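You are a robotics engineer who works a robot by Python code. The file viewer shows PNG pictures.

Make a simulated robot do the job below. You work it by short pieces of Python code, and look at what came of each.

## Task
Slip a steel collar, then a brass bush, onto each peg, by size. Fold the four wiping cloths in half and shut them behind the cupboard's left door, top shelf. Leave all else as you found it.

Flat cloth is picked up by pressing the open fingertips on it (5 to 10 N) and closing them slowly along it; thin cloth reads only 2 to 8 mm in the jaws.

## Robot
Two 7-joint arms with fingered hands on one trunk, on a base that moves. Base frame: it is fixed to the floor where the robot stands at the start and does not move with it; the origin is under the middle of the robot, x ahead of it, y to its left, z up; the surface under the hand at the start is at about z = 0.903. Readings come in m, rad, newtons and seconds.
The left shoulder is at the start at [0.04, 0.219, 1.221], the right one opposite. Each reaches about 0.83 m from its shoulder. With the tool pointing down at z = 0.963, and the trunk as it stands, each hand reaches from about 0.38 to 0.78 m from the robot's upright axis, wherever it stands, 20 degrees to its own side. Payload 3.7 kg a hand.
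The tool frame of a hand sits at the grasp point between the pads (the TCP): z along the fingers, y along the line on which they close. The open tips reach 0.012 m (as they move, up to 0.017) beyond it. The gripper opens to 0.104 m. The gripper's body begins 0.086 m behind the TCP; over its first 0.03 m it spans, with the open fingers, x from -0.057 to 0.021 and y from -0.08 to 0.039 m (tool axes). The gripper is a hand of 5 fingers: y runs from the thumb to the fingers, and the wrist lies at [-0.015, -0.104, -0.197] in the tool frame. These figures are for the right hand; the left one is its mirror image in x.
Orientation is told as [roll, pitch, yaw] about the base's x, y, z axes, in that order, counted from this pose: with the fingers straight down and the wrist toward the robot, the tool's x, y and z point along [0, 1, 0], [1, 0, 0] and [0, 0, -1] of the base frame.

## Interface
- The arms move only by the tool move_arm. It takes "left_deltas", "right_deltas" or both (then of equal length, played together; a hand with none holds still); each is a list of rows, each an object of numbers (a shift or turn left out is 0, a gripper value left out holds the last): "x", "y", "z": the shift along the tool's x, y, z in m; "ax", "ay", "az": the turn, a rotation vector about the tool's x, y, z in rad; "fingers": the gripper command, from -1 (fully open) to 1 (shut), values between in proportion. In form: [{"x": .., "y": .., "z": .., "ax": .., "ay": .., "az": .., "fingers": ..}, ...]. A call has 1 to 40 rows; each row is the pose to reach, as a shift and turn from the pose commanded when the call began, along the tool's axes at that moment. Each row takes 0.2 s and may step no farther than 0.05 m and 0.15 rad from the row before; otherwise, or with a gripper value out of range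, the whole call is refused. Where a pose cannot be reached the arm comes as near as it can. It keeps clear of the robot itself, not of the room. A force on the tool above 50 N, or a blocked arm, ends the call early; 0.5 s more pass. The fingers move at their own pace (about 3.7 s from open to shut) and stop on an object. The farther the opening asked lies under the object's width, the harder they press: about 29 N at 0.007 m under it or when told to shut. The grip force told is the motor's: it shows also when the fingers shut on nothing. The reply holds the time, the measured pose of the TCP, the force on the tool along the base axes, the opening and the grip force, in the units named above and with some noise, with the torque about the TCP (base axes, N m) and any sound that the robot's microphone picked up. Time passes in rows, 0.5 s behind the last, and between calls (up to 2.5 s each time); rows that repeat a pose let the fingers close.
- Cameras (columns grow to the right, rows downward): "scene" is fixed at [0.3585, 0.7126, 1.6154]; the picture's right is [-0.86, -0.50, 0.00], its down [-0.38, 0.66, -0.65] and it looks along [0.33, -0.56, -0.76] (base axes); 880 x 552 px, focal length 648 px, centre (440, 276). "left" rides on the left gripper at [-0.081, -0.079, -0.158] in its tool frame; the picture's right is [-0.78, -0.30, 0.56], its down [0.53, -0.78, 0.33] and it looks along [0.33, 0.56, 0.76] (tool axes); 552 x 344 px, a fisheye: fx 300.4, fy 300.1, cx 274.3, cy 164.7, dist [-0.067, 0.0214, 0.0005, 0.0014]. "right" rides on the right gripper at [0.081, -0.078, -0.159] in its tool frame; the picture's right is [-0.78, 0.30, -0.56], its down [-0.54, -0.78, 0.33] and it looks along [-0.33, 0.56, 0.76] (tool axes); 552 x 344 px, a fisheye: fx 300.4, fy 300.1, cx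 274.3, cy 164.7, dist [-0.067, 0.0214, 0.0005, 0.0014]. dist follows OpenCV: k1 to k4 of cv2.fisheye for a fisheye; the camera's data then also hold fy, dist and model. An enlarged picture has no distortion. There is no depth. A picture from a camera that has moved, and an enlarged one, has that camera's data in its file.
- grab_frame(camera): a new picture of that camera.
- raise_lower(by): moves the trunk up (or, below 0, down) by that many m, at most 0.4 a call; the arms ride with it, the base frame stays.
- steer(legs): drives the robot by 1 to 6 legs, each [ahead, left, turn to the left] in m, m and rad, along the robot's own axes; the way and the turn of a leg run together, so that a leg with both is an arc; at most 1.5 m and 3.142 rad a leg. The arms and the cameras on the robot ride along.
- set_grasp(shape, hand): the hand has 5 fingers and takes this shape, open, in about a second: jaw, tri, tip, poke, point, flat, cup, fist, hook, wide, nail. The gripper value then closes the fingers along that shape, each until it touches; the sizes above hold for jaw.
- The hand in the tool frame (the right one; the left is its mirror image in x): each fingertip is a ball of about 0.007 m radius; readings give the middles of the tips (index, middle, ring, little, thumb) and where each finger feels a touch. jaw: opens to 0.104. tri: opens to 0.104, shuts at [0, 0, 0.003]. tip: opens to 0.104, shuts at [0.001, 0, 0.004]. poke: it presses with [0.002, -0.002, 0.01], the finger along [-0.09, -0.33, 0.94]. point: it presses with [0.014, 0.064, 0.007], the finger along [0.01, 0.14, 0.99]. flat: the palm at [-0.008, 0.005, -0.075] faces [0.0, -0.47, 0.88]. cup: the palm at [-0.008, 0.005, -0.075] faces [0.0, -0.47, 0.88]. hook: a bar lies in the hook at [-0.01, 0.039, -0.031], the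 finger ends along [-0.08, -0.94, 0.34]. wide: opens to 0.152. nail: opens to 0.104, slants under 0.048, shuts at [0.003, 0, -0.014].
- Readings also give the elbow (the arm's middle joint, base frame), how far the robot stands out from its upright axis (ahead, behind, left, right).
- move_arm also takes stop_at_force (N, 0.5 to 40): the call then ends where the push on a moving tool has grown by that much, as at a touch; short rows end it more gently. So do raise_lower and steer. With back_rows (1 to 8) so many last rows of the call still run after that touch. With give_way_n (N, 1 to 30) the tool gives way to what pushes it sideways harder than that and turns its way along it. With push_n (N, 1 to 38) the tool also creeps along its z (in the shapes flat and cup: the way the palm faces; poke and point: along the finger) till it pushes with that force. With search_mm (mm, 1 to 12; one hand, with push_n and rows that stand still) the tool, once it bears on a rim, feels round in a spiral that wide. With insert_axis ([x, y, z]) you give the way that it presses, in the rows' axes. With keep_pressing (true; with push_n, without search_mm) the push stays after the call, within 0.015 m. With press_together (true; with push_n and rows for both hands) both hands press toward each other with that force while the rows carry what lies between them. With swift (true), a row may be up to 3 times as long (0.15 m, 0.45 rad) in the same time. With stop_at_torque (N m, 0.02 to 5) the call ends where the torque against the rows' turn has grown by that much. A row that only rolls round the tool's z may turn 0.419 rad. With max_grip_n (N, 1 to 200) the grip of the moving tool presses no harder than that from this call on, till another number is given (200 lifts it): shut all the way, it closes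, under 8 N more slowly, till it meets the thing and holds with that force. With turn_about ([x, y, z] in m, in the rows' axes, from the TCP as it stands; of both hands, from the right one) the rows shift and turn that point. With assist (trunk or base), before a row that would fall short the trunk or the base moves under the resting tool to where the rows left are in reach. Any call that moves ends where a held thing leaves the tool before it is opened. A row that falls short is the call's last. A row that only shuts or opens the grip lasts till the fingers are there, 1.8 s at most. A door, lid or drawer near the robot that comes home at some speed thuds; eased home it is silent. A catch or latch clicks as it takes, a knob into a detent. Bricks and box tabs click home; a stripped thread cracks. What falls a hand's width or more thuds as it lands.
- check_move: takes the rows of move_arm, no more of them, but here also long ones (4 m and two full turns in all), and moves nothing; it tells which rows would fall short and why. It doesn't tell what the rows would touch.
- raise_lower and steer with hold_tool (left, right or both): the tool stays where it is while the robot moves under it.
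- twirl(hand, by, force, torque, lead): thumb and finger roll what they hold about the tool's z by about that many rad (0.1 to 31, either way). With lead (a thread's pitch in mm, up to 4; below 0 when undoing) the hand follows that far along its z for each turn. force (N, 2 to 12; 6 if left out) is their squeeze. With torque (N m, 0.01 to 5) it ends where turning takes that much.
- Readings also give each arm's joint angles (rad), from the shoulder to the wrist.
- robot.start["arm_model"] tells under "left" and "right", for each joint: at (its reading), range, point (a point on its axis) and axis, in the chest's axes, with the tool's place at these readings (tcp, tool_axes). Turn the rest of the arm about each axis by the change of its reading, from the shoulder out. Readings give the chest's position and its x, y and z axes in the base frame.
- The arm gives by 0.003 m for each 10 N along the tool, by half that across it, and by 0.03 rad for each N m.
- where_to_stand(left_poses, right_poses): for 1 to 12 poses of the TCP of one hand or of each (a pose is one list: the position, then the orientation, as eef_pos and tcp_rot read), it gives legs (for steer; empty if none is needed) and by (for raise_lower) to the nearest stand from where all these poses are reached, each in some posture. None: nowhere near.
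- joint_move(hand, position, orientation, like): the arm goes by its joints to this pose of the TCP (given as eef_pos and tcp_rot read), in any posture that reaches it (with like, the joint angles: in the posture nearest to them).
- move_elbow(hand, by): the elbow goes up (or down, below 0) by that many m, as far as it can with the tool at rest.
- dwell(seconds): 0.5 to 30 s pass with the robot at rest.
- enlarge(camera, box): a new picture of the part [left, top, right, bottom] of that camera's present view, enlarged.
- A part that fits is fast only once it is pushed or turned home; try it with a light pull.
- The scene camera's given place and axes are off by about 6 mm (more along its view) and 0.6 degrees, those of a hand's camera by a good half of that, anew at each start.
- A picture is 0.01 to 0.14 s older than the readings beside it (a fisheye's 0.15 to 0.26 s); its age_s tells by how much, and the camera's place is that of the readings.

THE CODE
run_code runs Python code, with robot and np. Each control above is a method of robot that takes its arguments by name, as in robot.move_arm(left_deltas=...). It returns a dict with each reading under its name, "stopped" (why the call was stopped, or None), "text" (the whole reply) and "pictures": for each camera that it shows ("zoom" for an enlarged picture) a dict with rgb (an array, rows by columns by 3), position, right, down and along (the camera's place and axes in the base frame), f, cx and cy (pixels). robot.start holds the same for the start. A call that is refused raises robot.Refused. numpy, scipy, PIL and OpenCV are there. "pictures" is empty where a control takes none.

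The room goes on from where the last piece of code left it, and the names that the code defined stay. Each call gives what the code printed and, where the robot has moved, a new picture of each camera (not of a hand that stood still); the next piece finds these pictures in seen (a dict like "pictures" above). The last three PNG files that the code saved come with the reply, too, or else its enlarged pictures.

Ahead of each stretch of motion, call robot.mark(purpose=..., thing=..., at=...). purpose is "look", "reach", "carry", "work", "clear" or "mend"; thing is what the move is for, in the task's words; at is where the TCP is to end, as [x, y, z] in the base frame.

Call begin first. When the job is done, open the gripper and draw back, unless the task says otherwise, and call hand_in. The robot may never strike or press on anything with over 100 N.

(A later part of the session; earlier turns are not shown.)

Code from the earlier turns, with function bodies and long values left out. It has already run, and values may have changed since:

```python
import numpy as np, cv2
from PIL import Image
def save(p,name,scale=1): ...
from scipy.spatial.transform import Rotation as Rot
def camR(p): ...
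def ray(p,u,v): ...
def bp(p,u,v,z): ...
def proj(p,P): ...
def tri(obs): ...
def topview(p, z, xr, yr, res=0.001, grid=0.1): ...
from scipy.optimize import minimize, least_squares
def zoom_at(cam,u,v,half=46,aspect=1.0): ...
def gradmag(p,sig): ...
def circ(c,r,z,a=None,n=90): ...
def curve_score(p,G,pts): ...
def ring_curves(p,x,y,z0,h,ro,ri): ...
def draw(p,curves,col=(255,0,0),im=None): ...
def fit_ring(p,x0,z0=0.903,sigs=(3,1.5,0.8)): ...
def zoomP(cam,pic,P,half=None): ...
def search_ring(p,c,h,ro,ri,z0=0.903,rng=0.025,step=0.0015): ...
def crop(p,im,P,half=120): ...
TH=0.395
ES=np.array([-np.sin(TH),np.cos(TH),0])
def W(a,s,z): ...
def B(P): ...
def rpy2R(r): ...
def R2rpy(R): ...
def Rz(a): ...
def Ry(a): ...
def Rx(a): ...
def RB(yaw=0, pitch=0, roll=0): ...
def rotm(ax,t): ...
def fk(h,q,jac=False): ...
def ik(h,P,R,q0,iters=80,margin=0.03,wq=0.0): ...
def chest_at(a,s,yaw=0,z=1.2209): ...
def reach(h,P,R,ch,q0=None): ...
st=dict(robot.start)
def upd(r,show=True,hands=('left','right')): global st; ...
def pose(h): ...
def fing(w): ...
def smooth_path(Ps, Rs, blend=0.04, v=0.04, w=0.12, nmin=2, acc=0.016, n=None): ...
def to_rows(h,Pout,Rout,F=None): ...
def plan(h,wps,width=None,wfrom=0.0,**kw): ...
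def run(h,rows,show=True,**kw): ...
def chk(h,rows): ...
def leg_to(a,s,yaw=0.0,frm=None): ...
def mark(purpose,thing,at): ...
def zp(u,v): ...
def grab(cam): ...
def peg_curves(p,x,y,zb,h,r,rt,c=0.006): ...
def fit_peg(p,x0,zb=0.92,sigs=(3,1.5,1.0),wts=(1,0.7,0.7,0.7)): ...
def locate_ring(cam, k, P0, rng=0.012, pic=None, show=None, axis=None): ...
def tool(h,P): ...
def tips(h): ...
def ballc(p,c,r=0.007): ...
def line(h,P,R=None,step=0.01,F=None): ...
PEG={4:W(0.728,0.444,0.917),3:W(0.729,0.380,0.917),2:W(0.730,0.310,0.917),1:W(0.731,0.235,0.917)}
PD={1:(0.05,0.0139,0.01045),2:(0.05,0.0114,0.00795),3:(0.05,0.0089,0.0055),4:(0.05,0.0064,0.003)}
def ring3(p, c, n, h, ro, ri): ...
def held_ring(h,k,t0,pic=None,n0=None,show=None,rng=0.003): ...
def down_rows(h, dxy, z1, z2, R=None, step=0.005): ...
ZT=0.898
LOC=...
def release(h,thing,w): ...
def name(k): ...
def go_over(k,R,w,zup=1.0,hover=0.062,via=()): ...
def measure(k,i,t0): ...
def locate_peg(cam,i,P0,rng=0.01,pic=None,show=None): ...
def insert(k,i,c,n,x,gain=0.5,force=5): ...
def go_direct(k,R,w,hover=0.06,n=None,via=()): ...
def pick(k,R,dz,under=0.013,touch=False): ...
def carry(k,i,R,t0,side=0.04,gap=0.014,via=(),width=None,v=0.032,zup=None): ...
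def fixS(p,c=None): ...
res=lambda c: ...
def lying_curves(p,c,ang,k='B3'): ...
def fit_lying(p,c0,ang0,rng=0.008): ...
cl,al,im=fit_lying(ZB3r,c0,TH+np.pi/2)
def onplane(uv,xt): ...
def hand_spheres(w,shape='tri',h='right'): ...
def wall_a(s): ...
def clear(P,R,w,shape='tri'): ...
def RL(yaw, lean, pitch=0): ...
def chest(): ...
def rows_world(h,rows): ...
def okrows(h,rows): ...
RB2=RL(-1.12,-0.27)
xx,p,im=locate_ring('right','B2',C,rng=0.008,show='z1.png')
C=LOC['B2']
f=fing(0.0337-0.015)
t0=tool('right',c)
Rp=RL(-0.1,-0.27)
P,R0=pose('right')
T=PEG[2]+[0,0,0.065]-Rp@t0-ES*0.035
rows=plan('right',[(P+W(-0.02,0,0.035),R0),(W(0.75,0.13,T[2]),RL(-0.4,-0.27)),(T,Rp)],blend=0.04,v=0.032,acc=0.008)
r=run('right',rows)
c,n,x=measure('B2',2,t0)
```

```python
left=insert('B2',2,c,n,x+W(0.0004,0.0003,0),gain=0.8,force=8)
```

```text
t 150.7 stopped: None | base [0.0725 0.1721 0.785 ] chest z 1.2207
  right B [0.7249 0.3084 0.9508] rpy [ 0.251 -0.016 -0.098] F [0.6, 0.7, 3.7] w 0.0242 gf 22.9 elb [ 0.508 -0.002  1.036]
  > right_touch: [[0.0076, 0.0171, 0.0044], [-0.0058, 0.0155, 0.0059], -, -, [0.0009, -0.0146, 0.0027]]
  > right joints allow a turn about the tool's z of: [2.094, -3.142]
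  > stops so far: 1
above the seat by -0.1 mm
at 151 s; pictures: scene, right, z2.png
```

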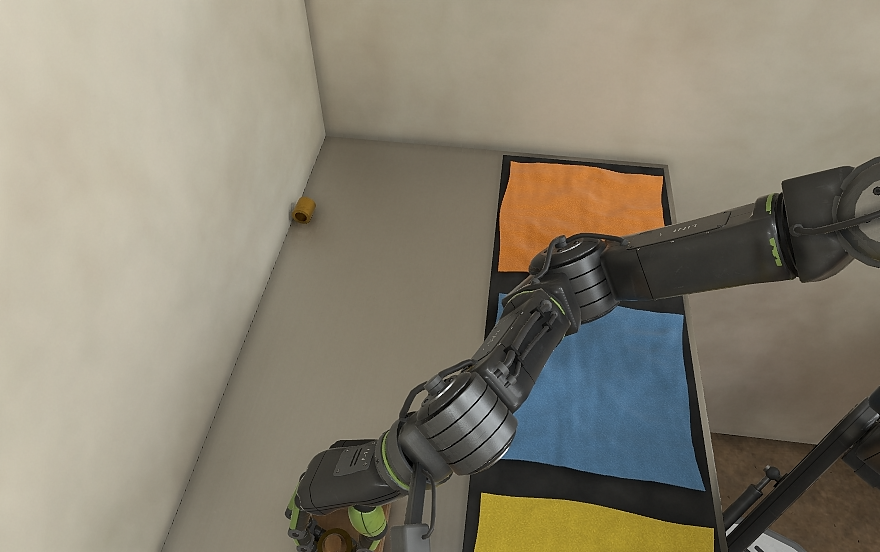

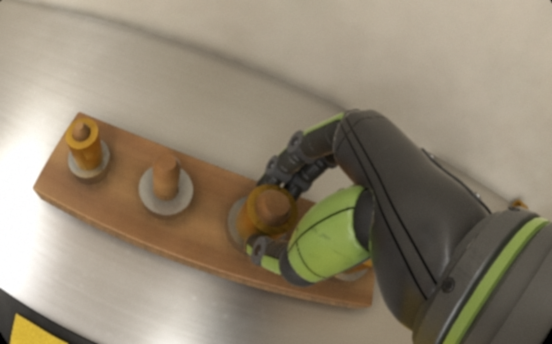

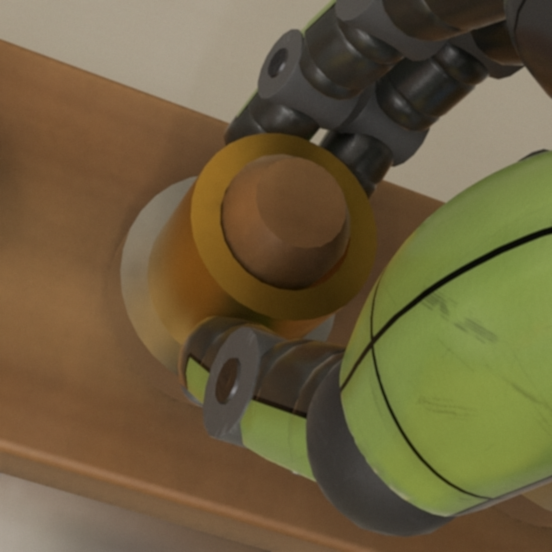

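```python
def clear_pegs(P,R,w,shape='tip',skip=(3,)):
    S=hand_spheres(w,shape);Q=S[:,:3]@R.T+P;best=(1,None)
    for i,X in PEG.items():
        if i in skip: continue
        for r_,top in ((PD[i][1],0.05),(PD[i][1]+0.0055,0.042),(PD[i][1]+0.0105,0.012)):
            dr=np.maximum(np.linalg.norm(Q[:,:2]-X[:2],axis=1)-r_,0);dz=np.maximum(Q[:,2]-X[2]-top,0)
            d=np.hypot(dr,dz)-S[:,3]
            if d.min()<best[0]: best=(round(float(d.min()),4),i,int(d.argmin()))
    Qb=B(Q);onb=(np.abs(Qb[:,0]-0.727)<0.05)
    return best,round(float(np.min(np.where(onb,Q[:,2]-0.918,Q[:,2]-ZT)-S[:,3])),4)
qn=np.array(st['right_joint angles'])
for lean in (-0.75,0.82):
    for yaw in (-0.6,-0.3,0,0.3,0.6):
        R=RL(yaw,lean);P=W(0.76,-0.1,ZT+0.01435)-R@[0.001,0,0.004];q,e,pts=reach('right',P,R,chest(),qn)
        print('pick',lean,yaw,np.round(clear(P,R,0.046,'tip'),3)[2:],'ik %.4f'%e,q.round(2),B(pts[3]).round(2))
for lean in (0.82,-0.75):
    for yaw in (-0.9,-0.6,-0.3,0,0.3,0.6,0.9,1.2):
        R=RL(yaw,lean);P=PEG[3]+[0,0,0.012+0.015]-R@[0.001,0,0.004];q,e,pts=reach('right',P,R,chest(),qn)
        print('place',lean,yaw,clear_pegs(P,R,0.044),'ik %.4f'%e,q.round(2),B(pts[3]).round(2))
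```

```text
pick -0.75 -0.6 [0.006 4.   ] ik 0.0001 [-0.88  0.77  0.92  1.71  0.85 -0.59  1.29] [ 0.31 -0.23  1.07]
pick -0.75 -0.3 [0.006 4.   ] ik 0.0001 [-0.94  0.87  0.94  1.49  1.63 -0.54  0.45] [ 0.33 -0.24  1.1 ]
pick -0.75 0 [0.006 4.   ] ik 0.0000 [-0.72  0.93  0.93  1.2   1.92 -0.9  -0.11] [ 0.37 -0.22  1.08]
pick -0.75 0.3 [0.006 4.   ] ik 0.0001 [-0.45  1.09  0.75  0.81  2.04 -1.25 -0.49] [ 0.43 -0.19  1.09]
pick -0.75 0.6 [0.006 4.   ] ik 0.0103 [ 0.44  1.23  0.03  0.13  1.93 -1.63 -0.94] [ 0.51 -0.12  1.13]
pick 0.82 -0.6 [0.005 0.   ] ik 0.0000 [ 0.5   1.14 -0.55  1.23  0.32 -1.9   0.9 ] [ 0.51 -0.1   1.11]
pick 0.82 -0.3 [0.005 0.   ] ik 0.0001 [ 0.24  1.28 -0.45  1.5   0.37 -1.73  0.88] [ 0.5  -0.14  1.13]
pick 0.82 0 [0.005 0.   ] ik 0.0000 [-0.03  1.52 -0.45  1.71  0.45 -1.45  0.99] [ 0.49 -0.17  1.19]
pick 0.82 0.3 [0.005 0.   ] ik 0.0002 [-0.29  1.83 -0.55  1.84  0.39 -1.07  1.27] [ 0.5  -0.15  1.28]
pick 0.82 0.6 [0.005 0.   ] ik 0.0000 [-0.06  1.9  -0.91  1.9   0.04 -0.83  1.39] [ 0.48 -0.16  1.31]
place 0.82 -0.9 ((-0.0008, 4, 6), 0.0197) ik 0.1159 [ 1.35  0.2  -1.19  0.46  0.52 -1.98  1.37] [0.51 0.23 1.16]
place 0.82 -0.6 ((0.005, 4, 6), 0.0197) ik 0.0759 [ 1.31  0.15 -1.14  0.46  0.32 -1.98  1.13] [0.49 0.24 1.15]
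place 0.82 -0.3 ((0.0101, 4, 7), 0.0197) ik 0.0417 [ 1.28  0.1  -1.07  0.46  0.13 -1.95  0.93] [0.48 0.25 1.14]
place 0.82 0 ((0.0221, 4, 7), 0.0197) ik 0.0015 [ 1.33 -0.07 -1.11  0.13  0.09 -1.61  0.75] [0.45 0.29 1.16]
place 0.82 0.3 ((0.0156, 4, 3), 0.0197) ik 0.0000 [ 1.16  0.27 -1.14  0.93  0.09 -1.78  0.65] [0.51 0.2  1.11]
place 0.82 0.6 ((0.0029, 4, 2), 0.0197) ik 0.0000 [ 1.08  0.45 -1.14  1.27  0.09 -1.68  0.52] [0.53 0.15 1.09]
place 0.82 0.9 ((-0.0046, 4, 2), 0.0197) ik 0.0000 [ 1.    0.6  -1.11  1.51  0.12 -1.5   0.37] [0.54 0.09 1.08]
place 0.82 1.2 ((-0.0006, 4, 2), 0.0197) ik 0.0001 [ 0.93  0.75 -1.06  1.66  0.2  -1.25  0.2 ] [0.54 0.04 1.08]
place -0.75 -0.9 ((0.0037, 2, 16), 0.0202) ik 0.0000 [ 0.62  0.34 -0.49  1.58 -0.36 -1.71  2.18] [0.46 0.11 0.98]
place -0.75 -0.6 ((-0.0089, 2, 16), 0.0202) ik 0.0002 [ 0.52  0.47 -0.42  1.71 -0.17 -1.48  1.98] [0.46 0.06 0.98]
place -0.75 -0.3 ((-0.0095, 2, 18), 0.0202) ik 0.0000 [ 0.45  0.58 -0.33  1.75  0.09 -1.24  1.74] [0.47 0.02 0.99]
place -0.75 0 ((-0.009, 2, 19), 0.0202) ik 0.0001 [ 0.43  0.68 -0.27  1.69  0.44 -1.01  1.39] [ 0.48 -0.01  1.  ]
place -0.75 0.3 ((-0.0036, 2, 19), 0.0202) ik 0.0000 [ 0.49  0.76 -0.29  1.53  0.91 -0.88  0.91] [ 0.5  -0.02  1.02]
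place -0.75 0.6 ((0.0072, 2, 6), 0.0202) ik 0.0000 [ 0.63  0.78 -0.36  1.27  1.36 -0.94  0.35] [ 0.52 -0.    1.05]
place -0.75 0.9 ((0.0021, 2, 6), 0.0202) ik 0.0001 [ 0.85  0.69 -0.4   0.9   1.58 -1.19 -0.14] [0.53 0.05 1.07]
place -0.75 1.2 ((0.0023, 2, 5), 0.0202) ik 0.0060 [ 1.26  0.49 -0.5   0.13  1.58 -1.47 -0.72] [0.55 0.14 1.15]
at 151 s; pictures: none, as the robot has not moved
```

```python
P,R0=pose('right');mark('clear','brass bush',P+[0,0,0.05])
rows=[dict(fingers=fing(0.05))]+plan('right',[(P+[0,0,0.05],R0)])
r=run('right',rows,show=False)
mark('mend','brass bush',cl)
r=upd(robot.set_grasp(shape='tip',hand='right'),show=False);print(st['right_fingertips'])
RE=RL(-1.61,-0.70);P,R0=pose('right')
H=cl-RE@[0.001,0,0.004+0.045]
rows=plan('right',[(W(0.78,0.05,1.0),RL(-0.9,-0.5)),(H+W(-0.02,0.01,0.02),RE),(H,RE)],width=0.05,blend=0.04)
print([round(clear(p,r,0.06,'tip')[0],3) for p,r in rows_world('right',rows)]);okrows('right',rows)
r=run('right',rows);print(st['right_fingertips'])
pic=grab('right');p=zoomP('right',pic,cl,50)
cl,al,im=fit_lying(p,cl,al);print('lying',B(cl),al-TH,tool('right',cl));Image.fromarray(im).save('z1.png')
save(zoom_at('scene',330,190,90),'z2.png')
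```

```text
[[0.0006, 0.0545, 0.0037], [-0.0085, -0.0033, -0.0444], [-0.0249, -0.0067, -0.054], [-0.0358, -0.0072, -0.0621], [0.0, -0.0589, 0.0005]]
[np.float64(0.136), np.float64(0.133), np.float64(0.128), np.float64(0.124), np.float64(0.119), np.float64(0.116), np.float64(0.113), np.float64(0.109), np.float64(0.103), np.float64(0.095), np.float64(0.088), np.float64(0.08), np.float64(0.073), np.float64(0.065), np.float64(0.055), np.float64(0.042), np.float64(0.037)]
t 159.4 stopped: None | base [0.0725 0.1721 0.785 ] chest z 1.2202
  right B [ 0.8722 -0.1836  0.9506] rpy [ 0.696 -0.005 -1.613] F [0.0, -0.7, -0.9] w 0.0499 gf 0.2 elb [ 0.454 -0.131  1.047]
  > right joints allow a turn about the tool's z of: [1.571, -2.967]
  > stops so far: 1
[[-0.0002, 0.0319, 0.0042], [-0.0093, -0.0039, -0.0469], [-0.0249, -0.0067, -0.054], [-0.037, -0.0085, -0.062], [-0.0005, -0.0336, 0.0036]]
lying [ 0.9075 -0.19    0.9136] 1.5254171947940103 [0.0035 0.0048 0.0512]
at 159 s; pictures: scene, right, z1.png, z2.png
```

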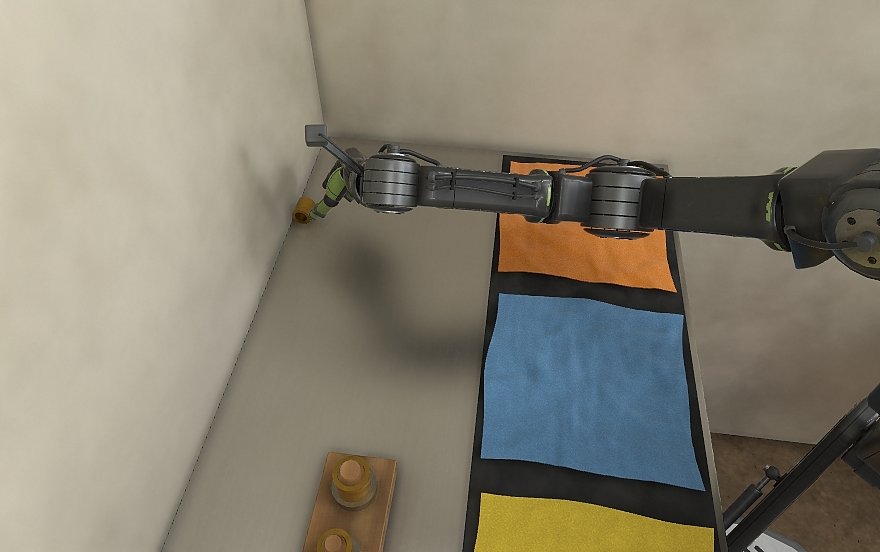

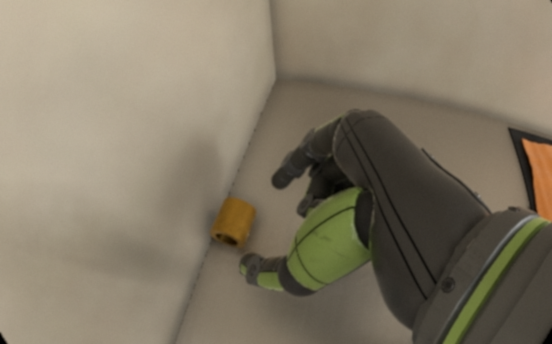

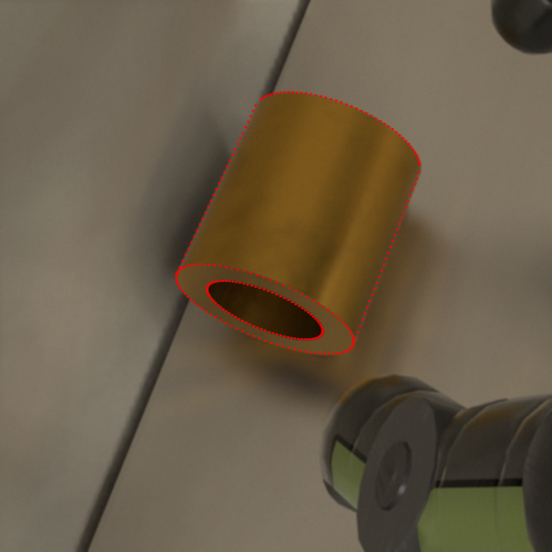

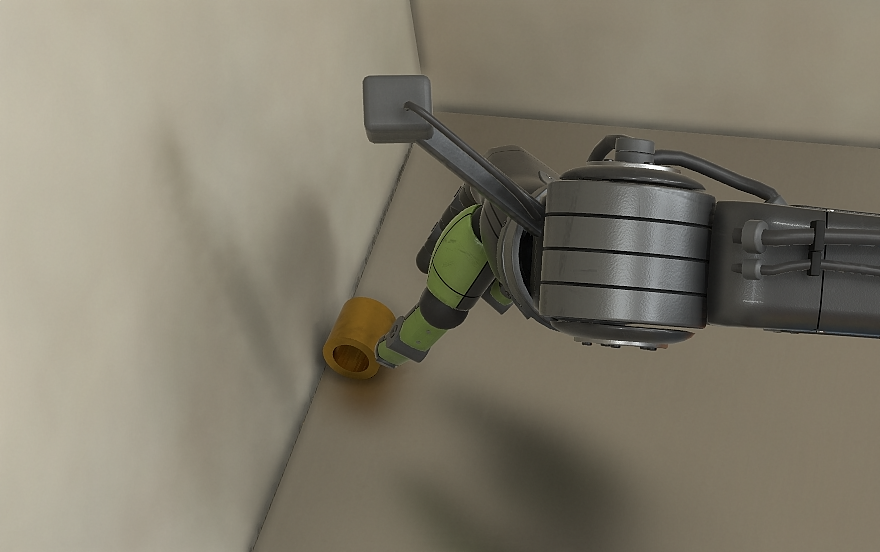

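```python
P,R0=pose('right');T=cl-RE@[0.001,0.0,0.008];print(clear(T,RE,0.05,'tip'))
mid=T-RE@[0,0,0.025]
rows=plan('right',[(mid,RE),(T,RE)],v=0.005,acc=0.005,blend=0.006)
r=run('right',rows,stop_at_force=4);assert not r['stopped']
r=run('right',[dict(fingers=fing(0.016))]*2);print(st['right_fingertips'])
pic=grab('right');p=zoomP('right',pic,cl,50)
c2,a2,im=fit_lying(p,cl,al,rng=0.004);print('lying',B(c2),a2-TH,tool('right',c2));Image.fromarray(im).save('z1.png')
```

```text
(np.float64(0.009890206475983772), 4, np.float64(0.010273257488826015), 4)
t 161.7 stopped: None | base [0.0725 0.1721 0.785 ] chest z 1.2202
  right B [ 0.9019 -0.1894  0.9192] rpy [ 0.703  0.005 -1.615] F [-0.2, -0.6, -0.8] w 0.0499 gf 0.1 elb [ 0.474 -0.108  1.05 ]
  > right joints allow a turn about the tool's z of: [0.873, -2.618]
  > stops so far: 1
t 163.4 stopped: None | base [0.0725 0.1721 0.785 ] chest z 1.2202
  right B [ 0.9019 -0.1893  0.9187] rpy [ 0.702  0.005 -1.615] F [0.0, -0.6, -0.9] w 0.0211 gf 17.8 elb [ 0.474 -0.108  1.05 ]
  > right_touch: [[0.0029, 0.0128, -0.001], -, -, -, [0.0016, -0.014, -0.0071]]
  > right joints allow a turn about the tool's z of: [0.873, -2.618]
  > stops so far: 1
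[[0.0023, 0.0097, 0.0002], [-0.0084, -0.0034, -0.0535], [-0.0251, -0.0068, -0.062], [-0.0362, -0.0077, -0.0671], [0.0009, -0.0139, 0.0009]]
lying [ 0.9065 -0.1931  0.9159] 1.5730875318283544 [0.0018 0.0035 0.0052]
at 163 s; pictures: scene, right, z1.png
```

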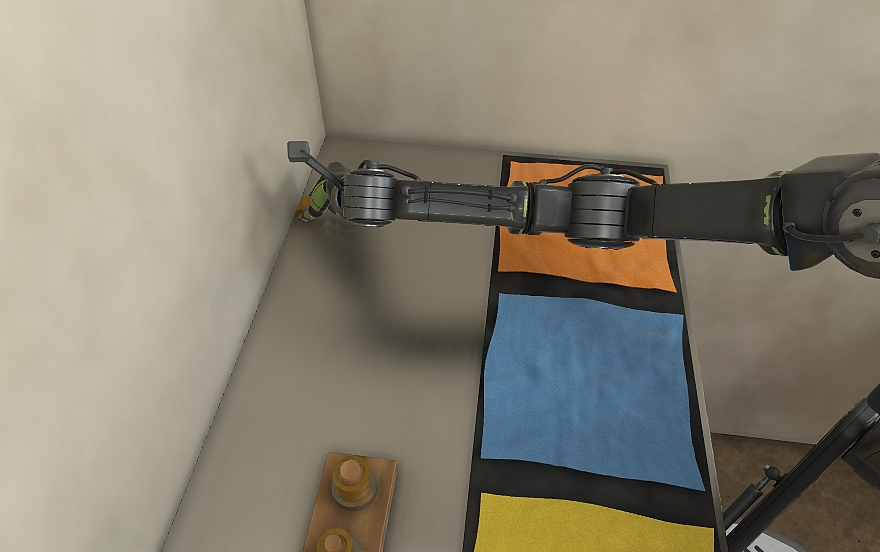

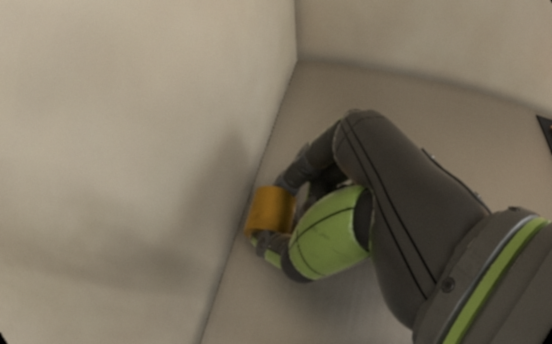

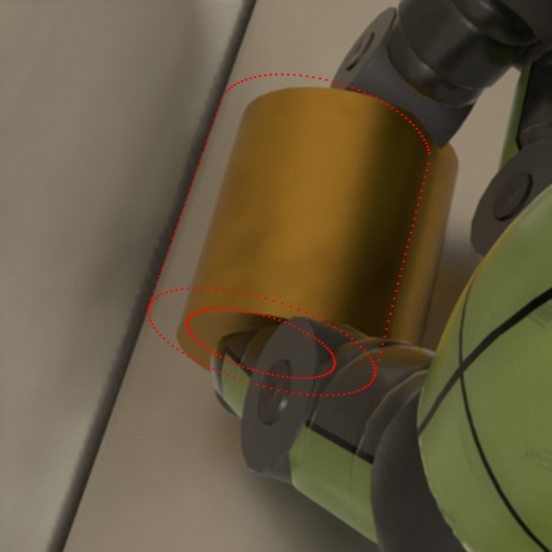

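```python
P,R0=pose('right');RS=RL(-1.62,-0.66);D=W(0.77,-0.10,ZT+0.01435)-RS@[0.001,0,0.002]
mark('mend','brass bush',D)
rows=plan('right',[(P+W(-0.02,0,0.02),R0),(D+W(0.02,-0.01,0.02),RS),(D+[0,0,0.007],RS)],v=0.025,acc=0.008,blend=0.02);okrows('right',rows)
r=run('right',rows);assert not r['stopped']
r=run('right',line('right',D-[0,0,0.004],RS,0.002),stop_at_force=2.5)
```

```text
t 166.3 stopped: None | base [0.0725 0.1721 0.785 ] chest z 1.221
  right B [ 0.7671 -0.1005  0.9207] rpy [ 0.661 -0.003 -1.611] F [0.1, -0.5, -1.9] w 0.0203 gf 22.1 elb [ 0.392 -0.135  1.   ]
  > right_touch: [[0.0034, 0.0125, -0.0013], -, -, -, [-0.0004, -0.0137, -0.0079]]
  > right joints allow a turn about the tool's z of: [5.411, -2.094]
  > stops so far: 1
t 168.2 stopped: stopped in row 6 (right hand): the force on the tool changed by as much as was asked; the commanded pose now lies on the row's line, as far along as the tool got | base [0.0725 0.1721 0.785 ] chest z 1.2209
  right B [ 0.7678 -0.1002  0.9127] rpy [ 0.662 -0.004 -1.622] F [-0.1, -0.7, 0.0] w 0.0215 gf 26.7 elb [ 0.391 -0.132  0.997]
  > right_touch: [[0.0045, 0.0119, -0.0002], -, -, -, [0.0001, -0.0142, -0.0069]]
  > right joints allow a turn about the tool's z of: [5.411, -6.283]
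  > stops so far: 1
  > stopped in row 6 (right hand): the force on the tool changed by as much as was asked; the commanded pose now lies on the row's line, as far along as the tool got
at 168 s; pictures: scene, right
```

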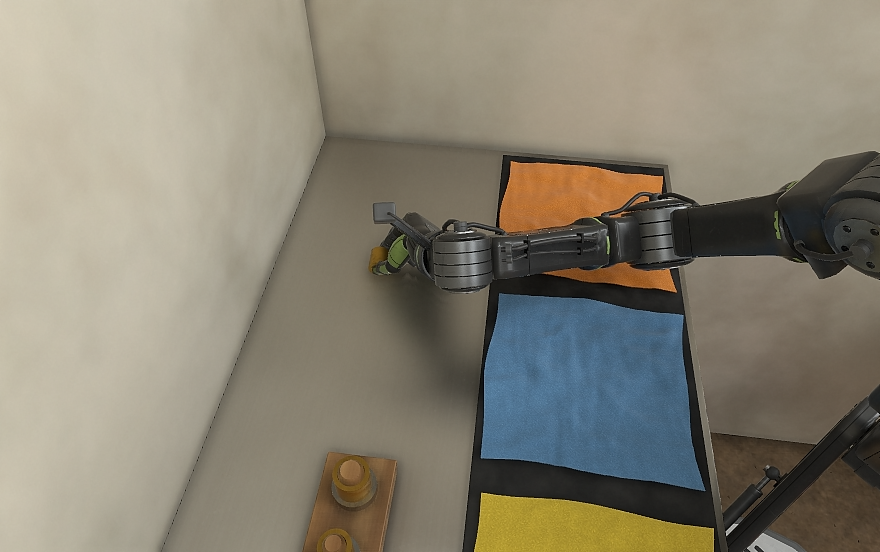

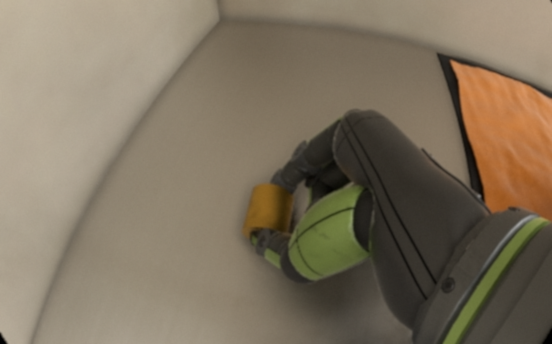

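```python
P,R0=pose('right');cl=P+R0@[0.001,0,0.002];cl[2]=ZT+0.01435
r=run('right',[dict(fingers=fing(0.03)),dict(fingers=fing(0.052))],show=False)
RG=RL(-0.05,-0.76);P,R0=pose('right')
rows=plan('right',[(P+[0,0,0.032],R0),(cl-RG@[0.001,0,0.004]+[0,0,0.034],RG)],blend=0.015);okrows('right',rows)
print([round(clear(p,r,0.052,'tip')[2],3) for p,r in rows_world('right',rows)])
r=run('right',rows)
pic=grab('right');p=zoomP('right',pic,cl,55)
cl,al,im=fit_lying(p,cl,TH+np.pi/2-0.05,rng=0.014);print('lying',B(cl),al-TH,tool('right',cl));Image.fromarray(im).save('z1.png')
```

```text
[np.float64(0.011), np.float64(0.031), np.float64(0.036), np.float64(0.036), np.float64(0.037), np.float64(0.037), np.float64(0.038), np.float64(0.038), np.float64(0.038), np.float64(0.039), np.float64(0.039), np.float64(0.039), np.float64(0.039), np.float64(0.04), np.float64(0.04), np.float64(0.04), np.float64(0.04)]
t 174.1 stopped: None | base [0.0725 0.1721 0.785 ] chest z 1.2217
  right B [ 0.7697 -0.1043  0.949 ] rpy [ 0.768  0.    -0.053] F [0.1, -0.1, -0.8] w 0.0526 gf 0.0 elb [ 0.365 -0.213  1.075]
  > right joints allow a turn about the tool's z of: [1.92, -0.873]
  > stops so far: 1
lying [ 0.7923 -0.1014  0.89  ] 1.3366705552375442 [-0.0381  0.0224  0.0453]
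at 174 s; pictures: scene, right, z1.png
```

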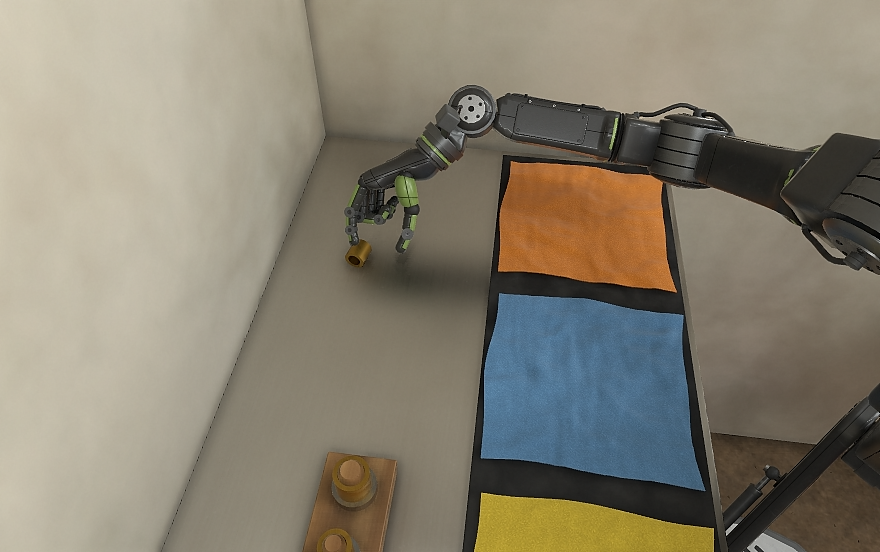

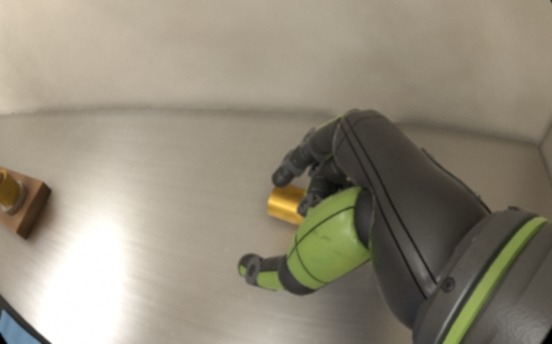

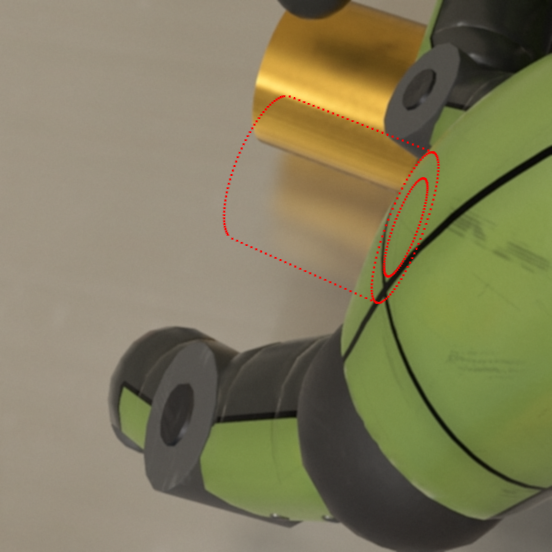

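```python
def fit_lying_z(p,c0,ang0,z,rng=0.008):
    sc=lambda G,q,k=1:sum(w*curve_score(p,G,c[::k]) for w,c in zip((1,1,0.6,0.6,0.6),lying_curves(p,np.r_[q[:2],z],q[2]*20)))
    x=np.r_[c0[:2],ang0/20];G=gradmag(p,3);g=np.arange(-rng,rng+1e-9,0.001)
    x=max((x+[a,b,0] for a in g for b in g),key=lambda q:sc(G,q,3))
    for sg in (3,1.5,1):
        G=gradmag(p,sg);x=minimize(lambda q:-sc(G,q),x,method='Nelder-Mead',options=dict(initial_simplex=np.vstack([x,x+np.eye(3)*0.0005*sg]),xatol=1e-5,fatol=1e-5,maxiter=2000)).x
    return np.r_[x[:2],z],x[2]*20,draw(p,lying_curves(p,np.r_[x[:2],z],x[2]*20))
def blob(p):
    im=p['rgb'].astype(int);m=(im[...,0]-im[...,2]>60)&(im[...,0]-im[...,1]>15)&(im[...,2]<60);ys,xs=np.nonzero(m);return xs.mean(),ys.mean()
ps=[]
for i in range(3):
    r=robot.enlarge(camera='scene',box=[310,208,402,300]);ps.append(fixS(r['pictures']['zoom']));print(r['text'],blob(ps[-1]))
p=ps[-1];c0=bp(p,*blob(p),ZT+0.0144);cs,as_,im=fit_lying_z(p,c0,TH+np.pi/2-0.05,ZT+0.0144);print(B(cs),as_-TH);Image.fromarray(im).save('z1.png')
```

```text
6.00 times; it has an f, cx and cy of its own (np.float64(456.70308805617253), np.float64(271.82739843805973))
6.00 times; it has an f, cx and cy of its own (np.float64(456.7531023599455), np.float64(271.83150419625565))
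6.00 times; it has an f, cx and cy of its own (np.float64(456.73026221521707), np.float64(271.9499211921479))
[ 0.8014 -0.1104  0.9124] 1.359468792294859
at 174 s; pictures: z1.png
```

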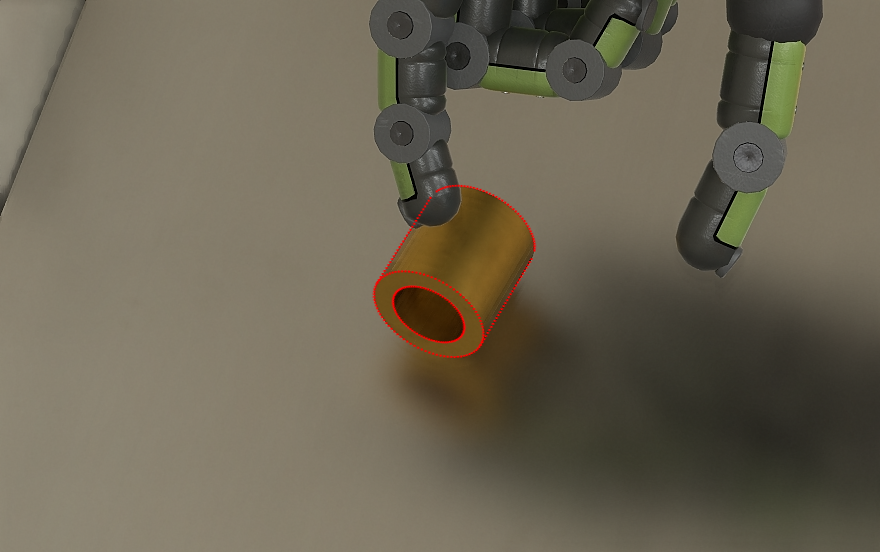

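```python
T5=tips('right');off=[]
for t,uv in ((T5[0],(433,198)),(T5[4],(707,240))):
    d=ray(p,*uv);o=p['position'];X=o+d*((t-o)@d);off.append(t-X);print('told minus seen',B(t-X))
cl=cs.copy();al=as_;RG=RL(al-TH-np.pi/2,-0.76)
T=cl-RG@[0.001,0,0.003]
mark('mend','brass bush',T)
rows=plan('right',[(T+[0,0,0.028],RG),(T+[0,0,0.0005],RG)],v=0.015,acc=0.008,blend=0.008);okrows('right',rows)
r=run('right',rows)
pic=grab('right');pz=zoomP('right',pic,cl,55)
c2,a2,im=fit_lying_z(pz,cl,al,ZT+0.0155,rng=0.006);print('lying',B(c2),a2-TH,tool('right',c2));Image.fromarray(im).save('z1.png')
```

```text
told minus seen [ 0.0014 -0.0001  0.0005]
told minus seen [-0.0002 -0.0018  0.0016]
t 175.5 stopped: None | base [0.0725 0.1721 0.785 ] chest z 1.2217
  right B [ 0.8012 -0.1135  0.914 ] rpy [ 0.756  0.002 -0.21 ] F [0.3, 0.1, -0.5] w 0.0526 gf 0.0 elb [ 0.376 -0.202  1.066]
  > right joints allow a turn about the tool's z of: [1.571, -0.873]
  > stops so far: 1
lying [ 0.8011 -0.1098  0.9135] 1.3722897377704142 [ 0.0022 -0.0009  0.0028]
at 176 s; pictures: scene, right, z1.png
```

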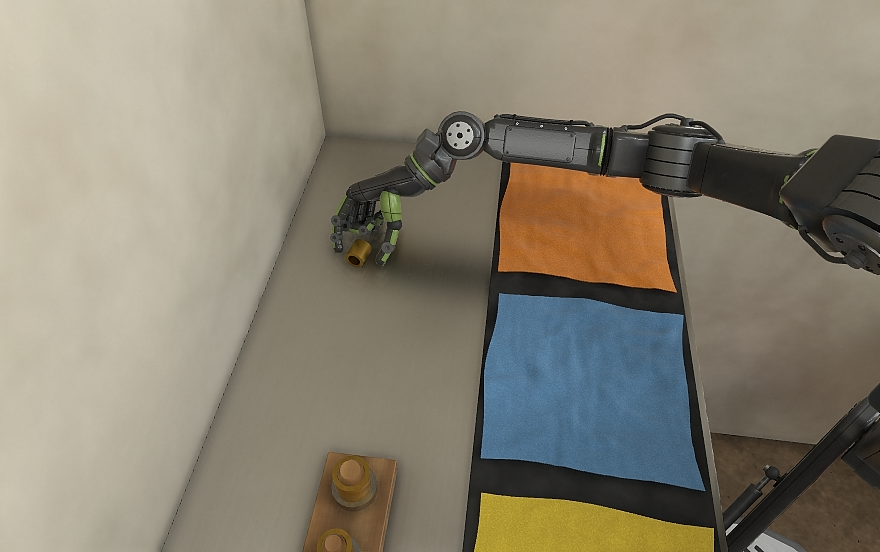

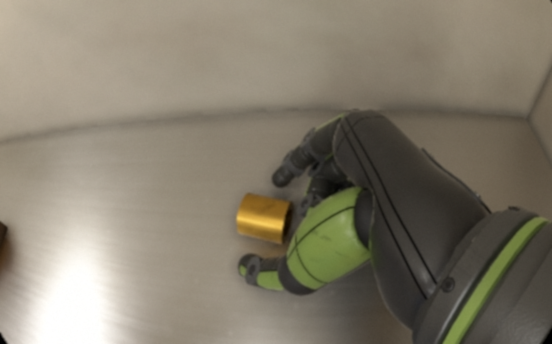

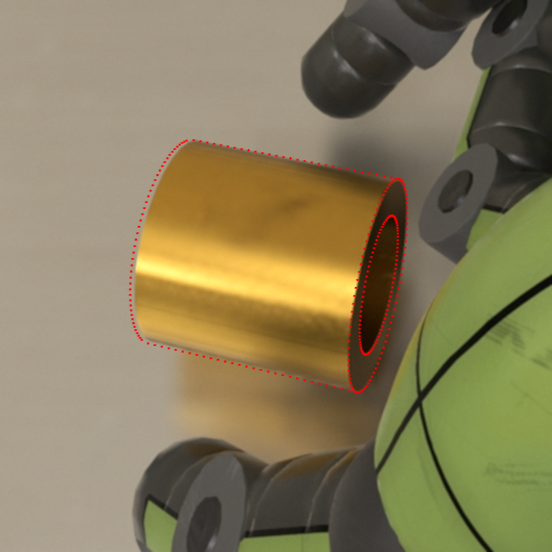

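```python
r=run('right',[dict(fingers=fing(0.0205))]*2);print(st['right_fingertips'])
pic=grab('right');pz=zoomP('right',pic,cl,55)
c2,a2,im=fit_lying(pz,c2-[0,0,0.0015],a2,rng=0.002);print('lying',B(c2),a2-TH,tool('right',c2));Image.fromarray(im).save('z1.png')
```

```text
t 177.0 stopped: None | base [0.0725 0.1721 0.785 ] chest z 1.2217
  right B [ 0.8011 -0.1135  0.9138] rpy [ 0.756  0.002 -0.21 ] F [0.5, 0.1, -0.7] w 0.0234 gf 9.3 elb [ 0.376 -0.202  1.066]
  > right_touch: [[0.0016, 0.013, 0.003], -, -, -, [0.0007, -0.0152, 0.0019]]
  > right joints allow a turn about the tool's z of: [1.571, -0.873]
  > stops so far: 1
[[0.0014, 0.0165, 0.0038], [-0.0084, -0.003, -0.0538], [-0.0253, -0.0076, -0.061], [-0.0359, -0.0077, -0.067], [-0.0005, -0.0198, 0.0034]]
lying [ 0.8013 -0.1087  0.915 ] 1.3789277564657676 [ 0.0043 -0.0008  0.0024]
at 177 s; pictures: scene, right, z1.png
```

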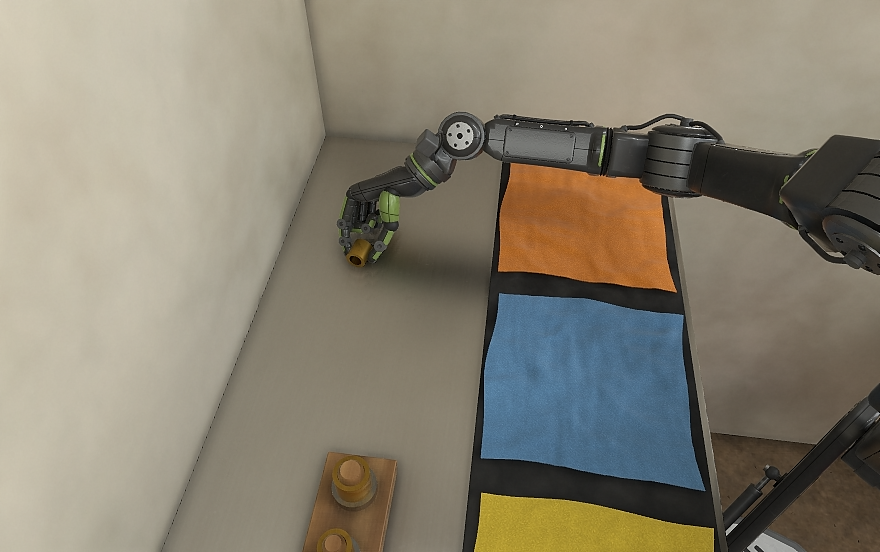

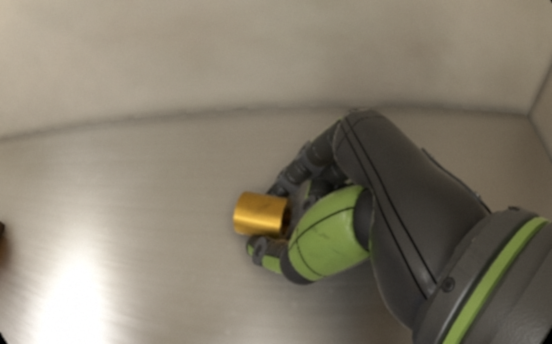

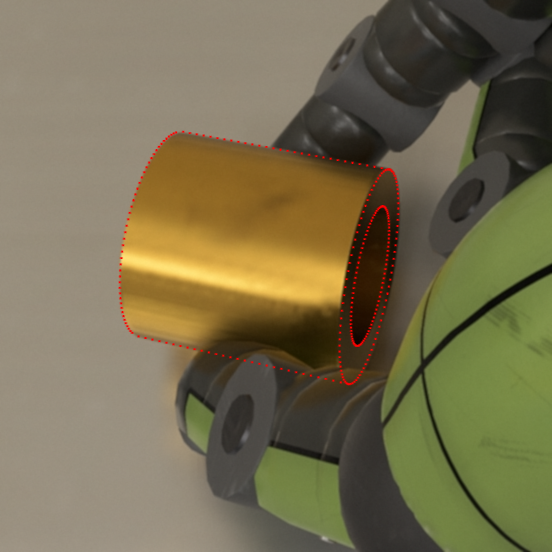

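```python
P,R0=pose('right');nt=R0.T@(-np.array([np.cos(a2),np.sin(a2),0]));ct=np.array([0.0035,-0.0008,0.003]);t0=ct-nt*0.015
Rp=RL(0.25,0.815);print('axis then',B(Rp@nt))
PEG[3]=W(0.727,0.3805,0.918)
T=PEG[3]+[0,0,0.066]-Rp@t0-ES*0.03
mark('carry','brass bush',PEG[3]+[0,0,0.012]-Rp@t0)
rows=plan('right',[(P+[0,0,0.03],R0),(W(0.76,0.10,0.985),RL(0.15,0.5)),(W(0.735,0.22,T[2]+0.003),Rp),(T,Rp)],width=0.0172,blend=0.025,v=0.032,w=0.11,acc=0.008);okrows('right',rows)
print(len(rows),[clear_pegs(p,r,0.03,skip=())[0][0] for p,r in rows_world('right',rows)])
r=run('right',rows);assert not r['stopped']
c,n,x=measure('B3',3,t0)
```

```text
axis then [0.0175 0.0047 0.9998]
25 [0.3129, 0.3129, 0.3093, 0.2954, 0.2783, 0.2613, 0.2444, 0.2277, 0.2111, 0.1877, 0.1663, 0.1476, 0.1322, 0.1203, 0.1006, 0.0799, 0.0595, 0.0391, 0.0287, 0.0284, 0.0303, 0.0265, 0.0281, 0.0323, 0.0321]
t 184.4 stopped: stopped in row 25 (right hand): the held thing left the tool; the commanded pose is now the measured one | base [0.0725 0.1721 0.785 ] chest z 1.2205
  right B [0.7276 0.353  1.0047] rpy [-0.816  0.002  0.251] F [0.1, -0.6, -0.6] w 0.0144 gf 0.0 elb [0.45  0.222 1.042]
  > right joints allow a turn about the tool's z of: [0.873, -1.571]
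  > stops so far: 1
  > stopped in row 25 (right hand): the held thing left the tool; the commanded pose is now the measured one
Traceback (most recent call last):
  File "code57", line 9, in <module>
    r=run('right',rows);assert not r['stopped']
                               ^^^^^^^^^^^^^^^^
AssertionError
at 185 s; pictures: scene, right
```

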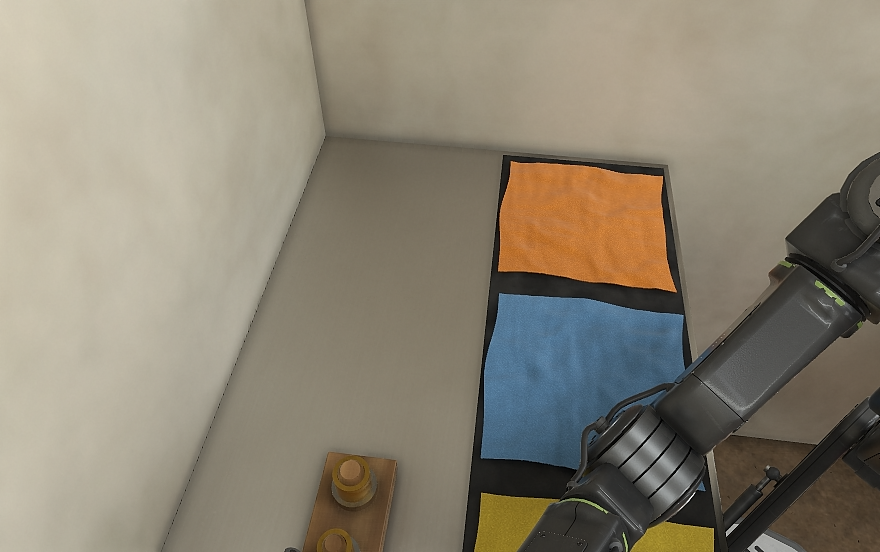

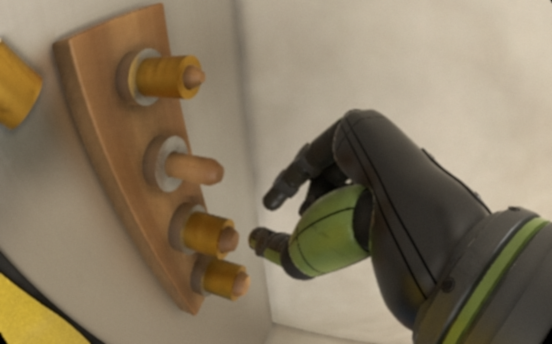

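```python
for i in range(2):
    pic=grab('right')
    r=robot.enlarge(camera='right',box=[0,10,130,170]);ZF=r['pictures']['zoom'];save(ZF,'z%d.png'%(i+1))
print(B(pic['position']))
save(grab('left'),'z3.png',1.5)
```

```text
[0.6085 0.4992 1.0534]
at 186 s; pictures: z1.png, z2.png, z3.png
```

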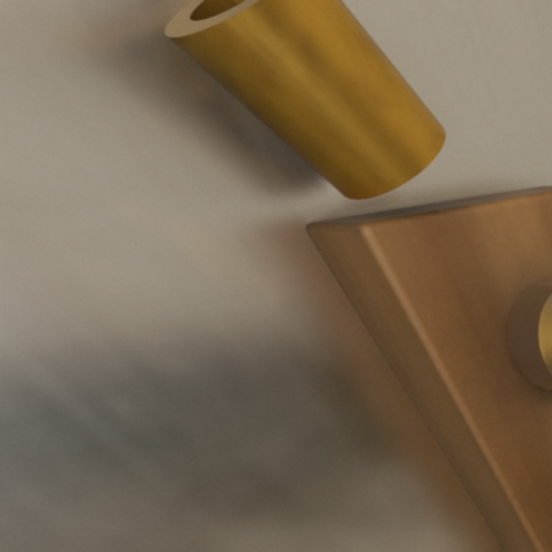

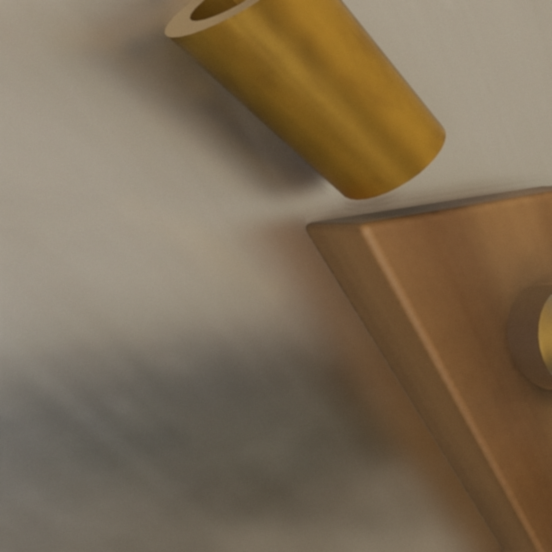

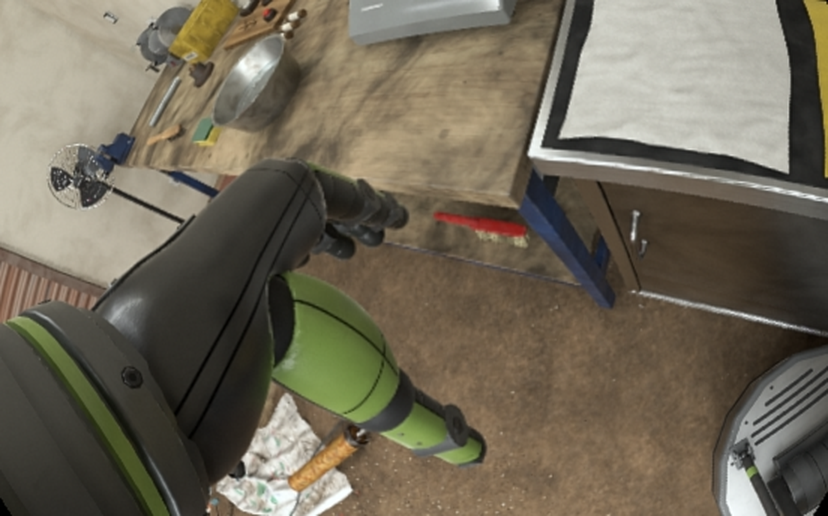

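```python
r=robot.enlarge(camera='right',box=[0,30,70,140]);ZF2=r['pictures']['zoom'];print({k:v for k,v in ZF2.items() if k in('f','cx','cy')},{k:v for k,v in ZF.items() if k in('f','cx','cy')})
e1=bp(ZF,395,160,ZT+0.0144);e2=bp(ZF,250,-12,ZT+0.0144);print(B(e1),B(e2),np.linalg.norm(e1-e2))
print('corner',B(bp(ZF,307,226,ZT)),B(bp(ZF,363,226,0.918)),B(bp(ZF,551,192,0.918)))
ang=np.arctan2(*(e1-e2)[[1,0]])
cl,al,im=fit_lying_z(ZF,(e1+e2)/2,ang,ZT+0.0144,rng=0.005);print(B(cl),al-TH)
Image.fromarray(np.hstack([im,draw(ZF2,lying_curves(ZF2,cl,al))])).save('z1.png')
```

```text
{'f': 707.8, 'cx': 1149.4, 'cy': 594.5} {'f': 469.1, 'cx': 800.5, 'cy': 495.5}
[0.7116 0.4971 0.9124] [0.6994 0.5249 0.9124] 0.030270589976333064
corner [0.6928 0.4857 0.898 ] [0.6927 0.4858 0.918 ] [0.7537 0.4858 0.918 ]
[0.7036 0.5107 0.9124] -1.0689860878359492
at 186 s; pictures: z1.png
```

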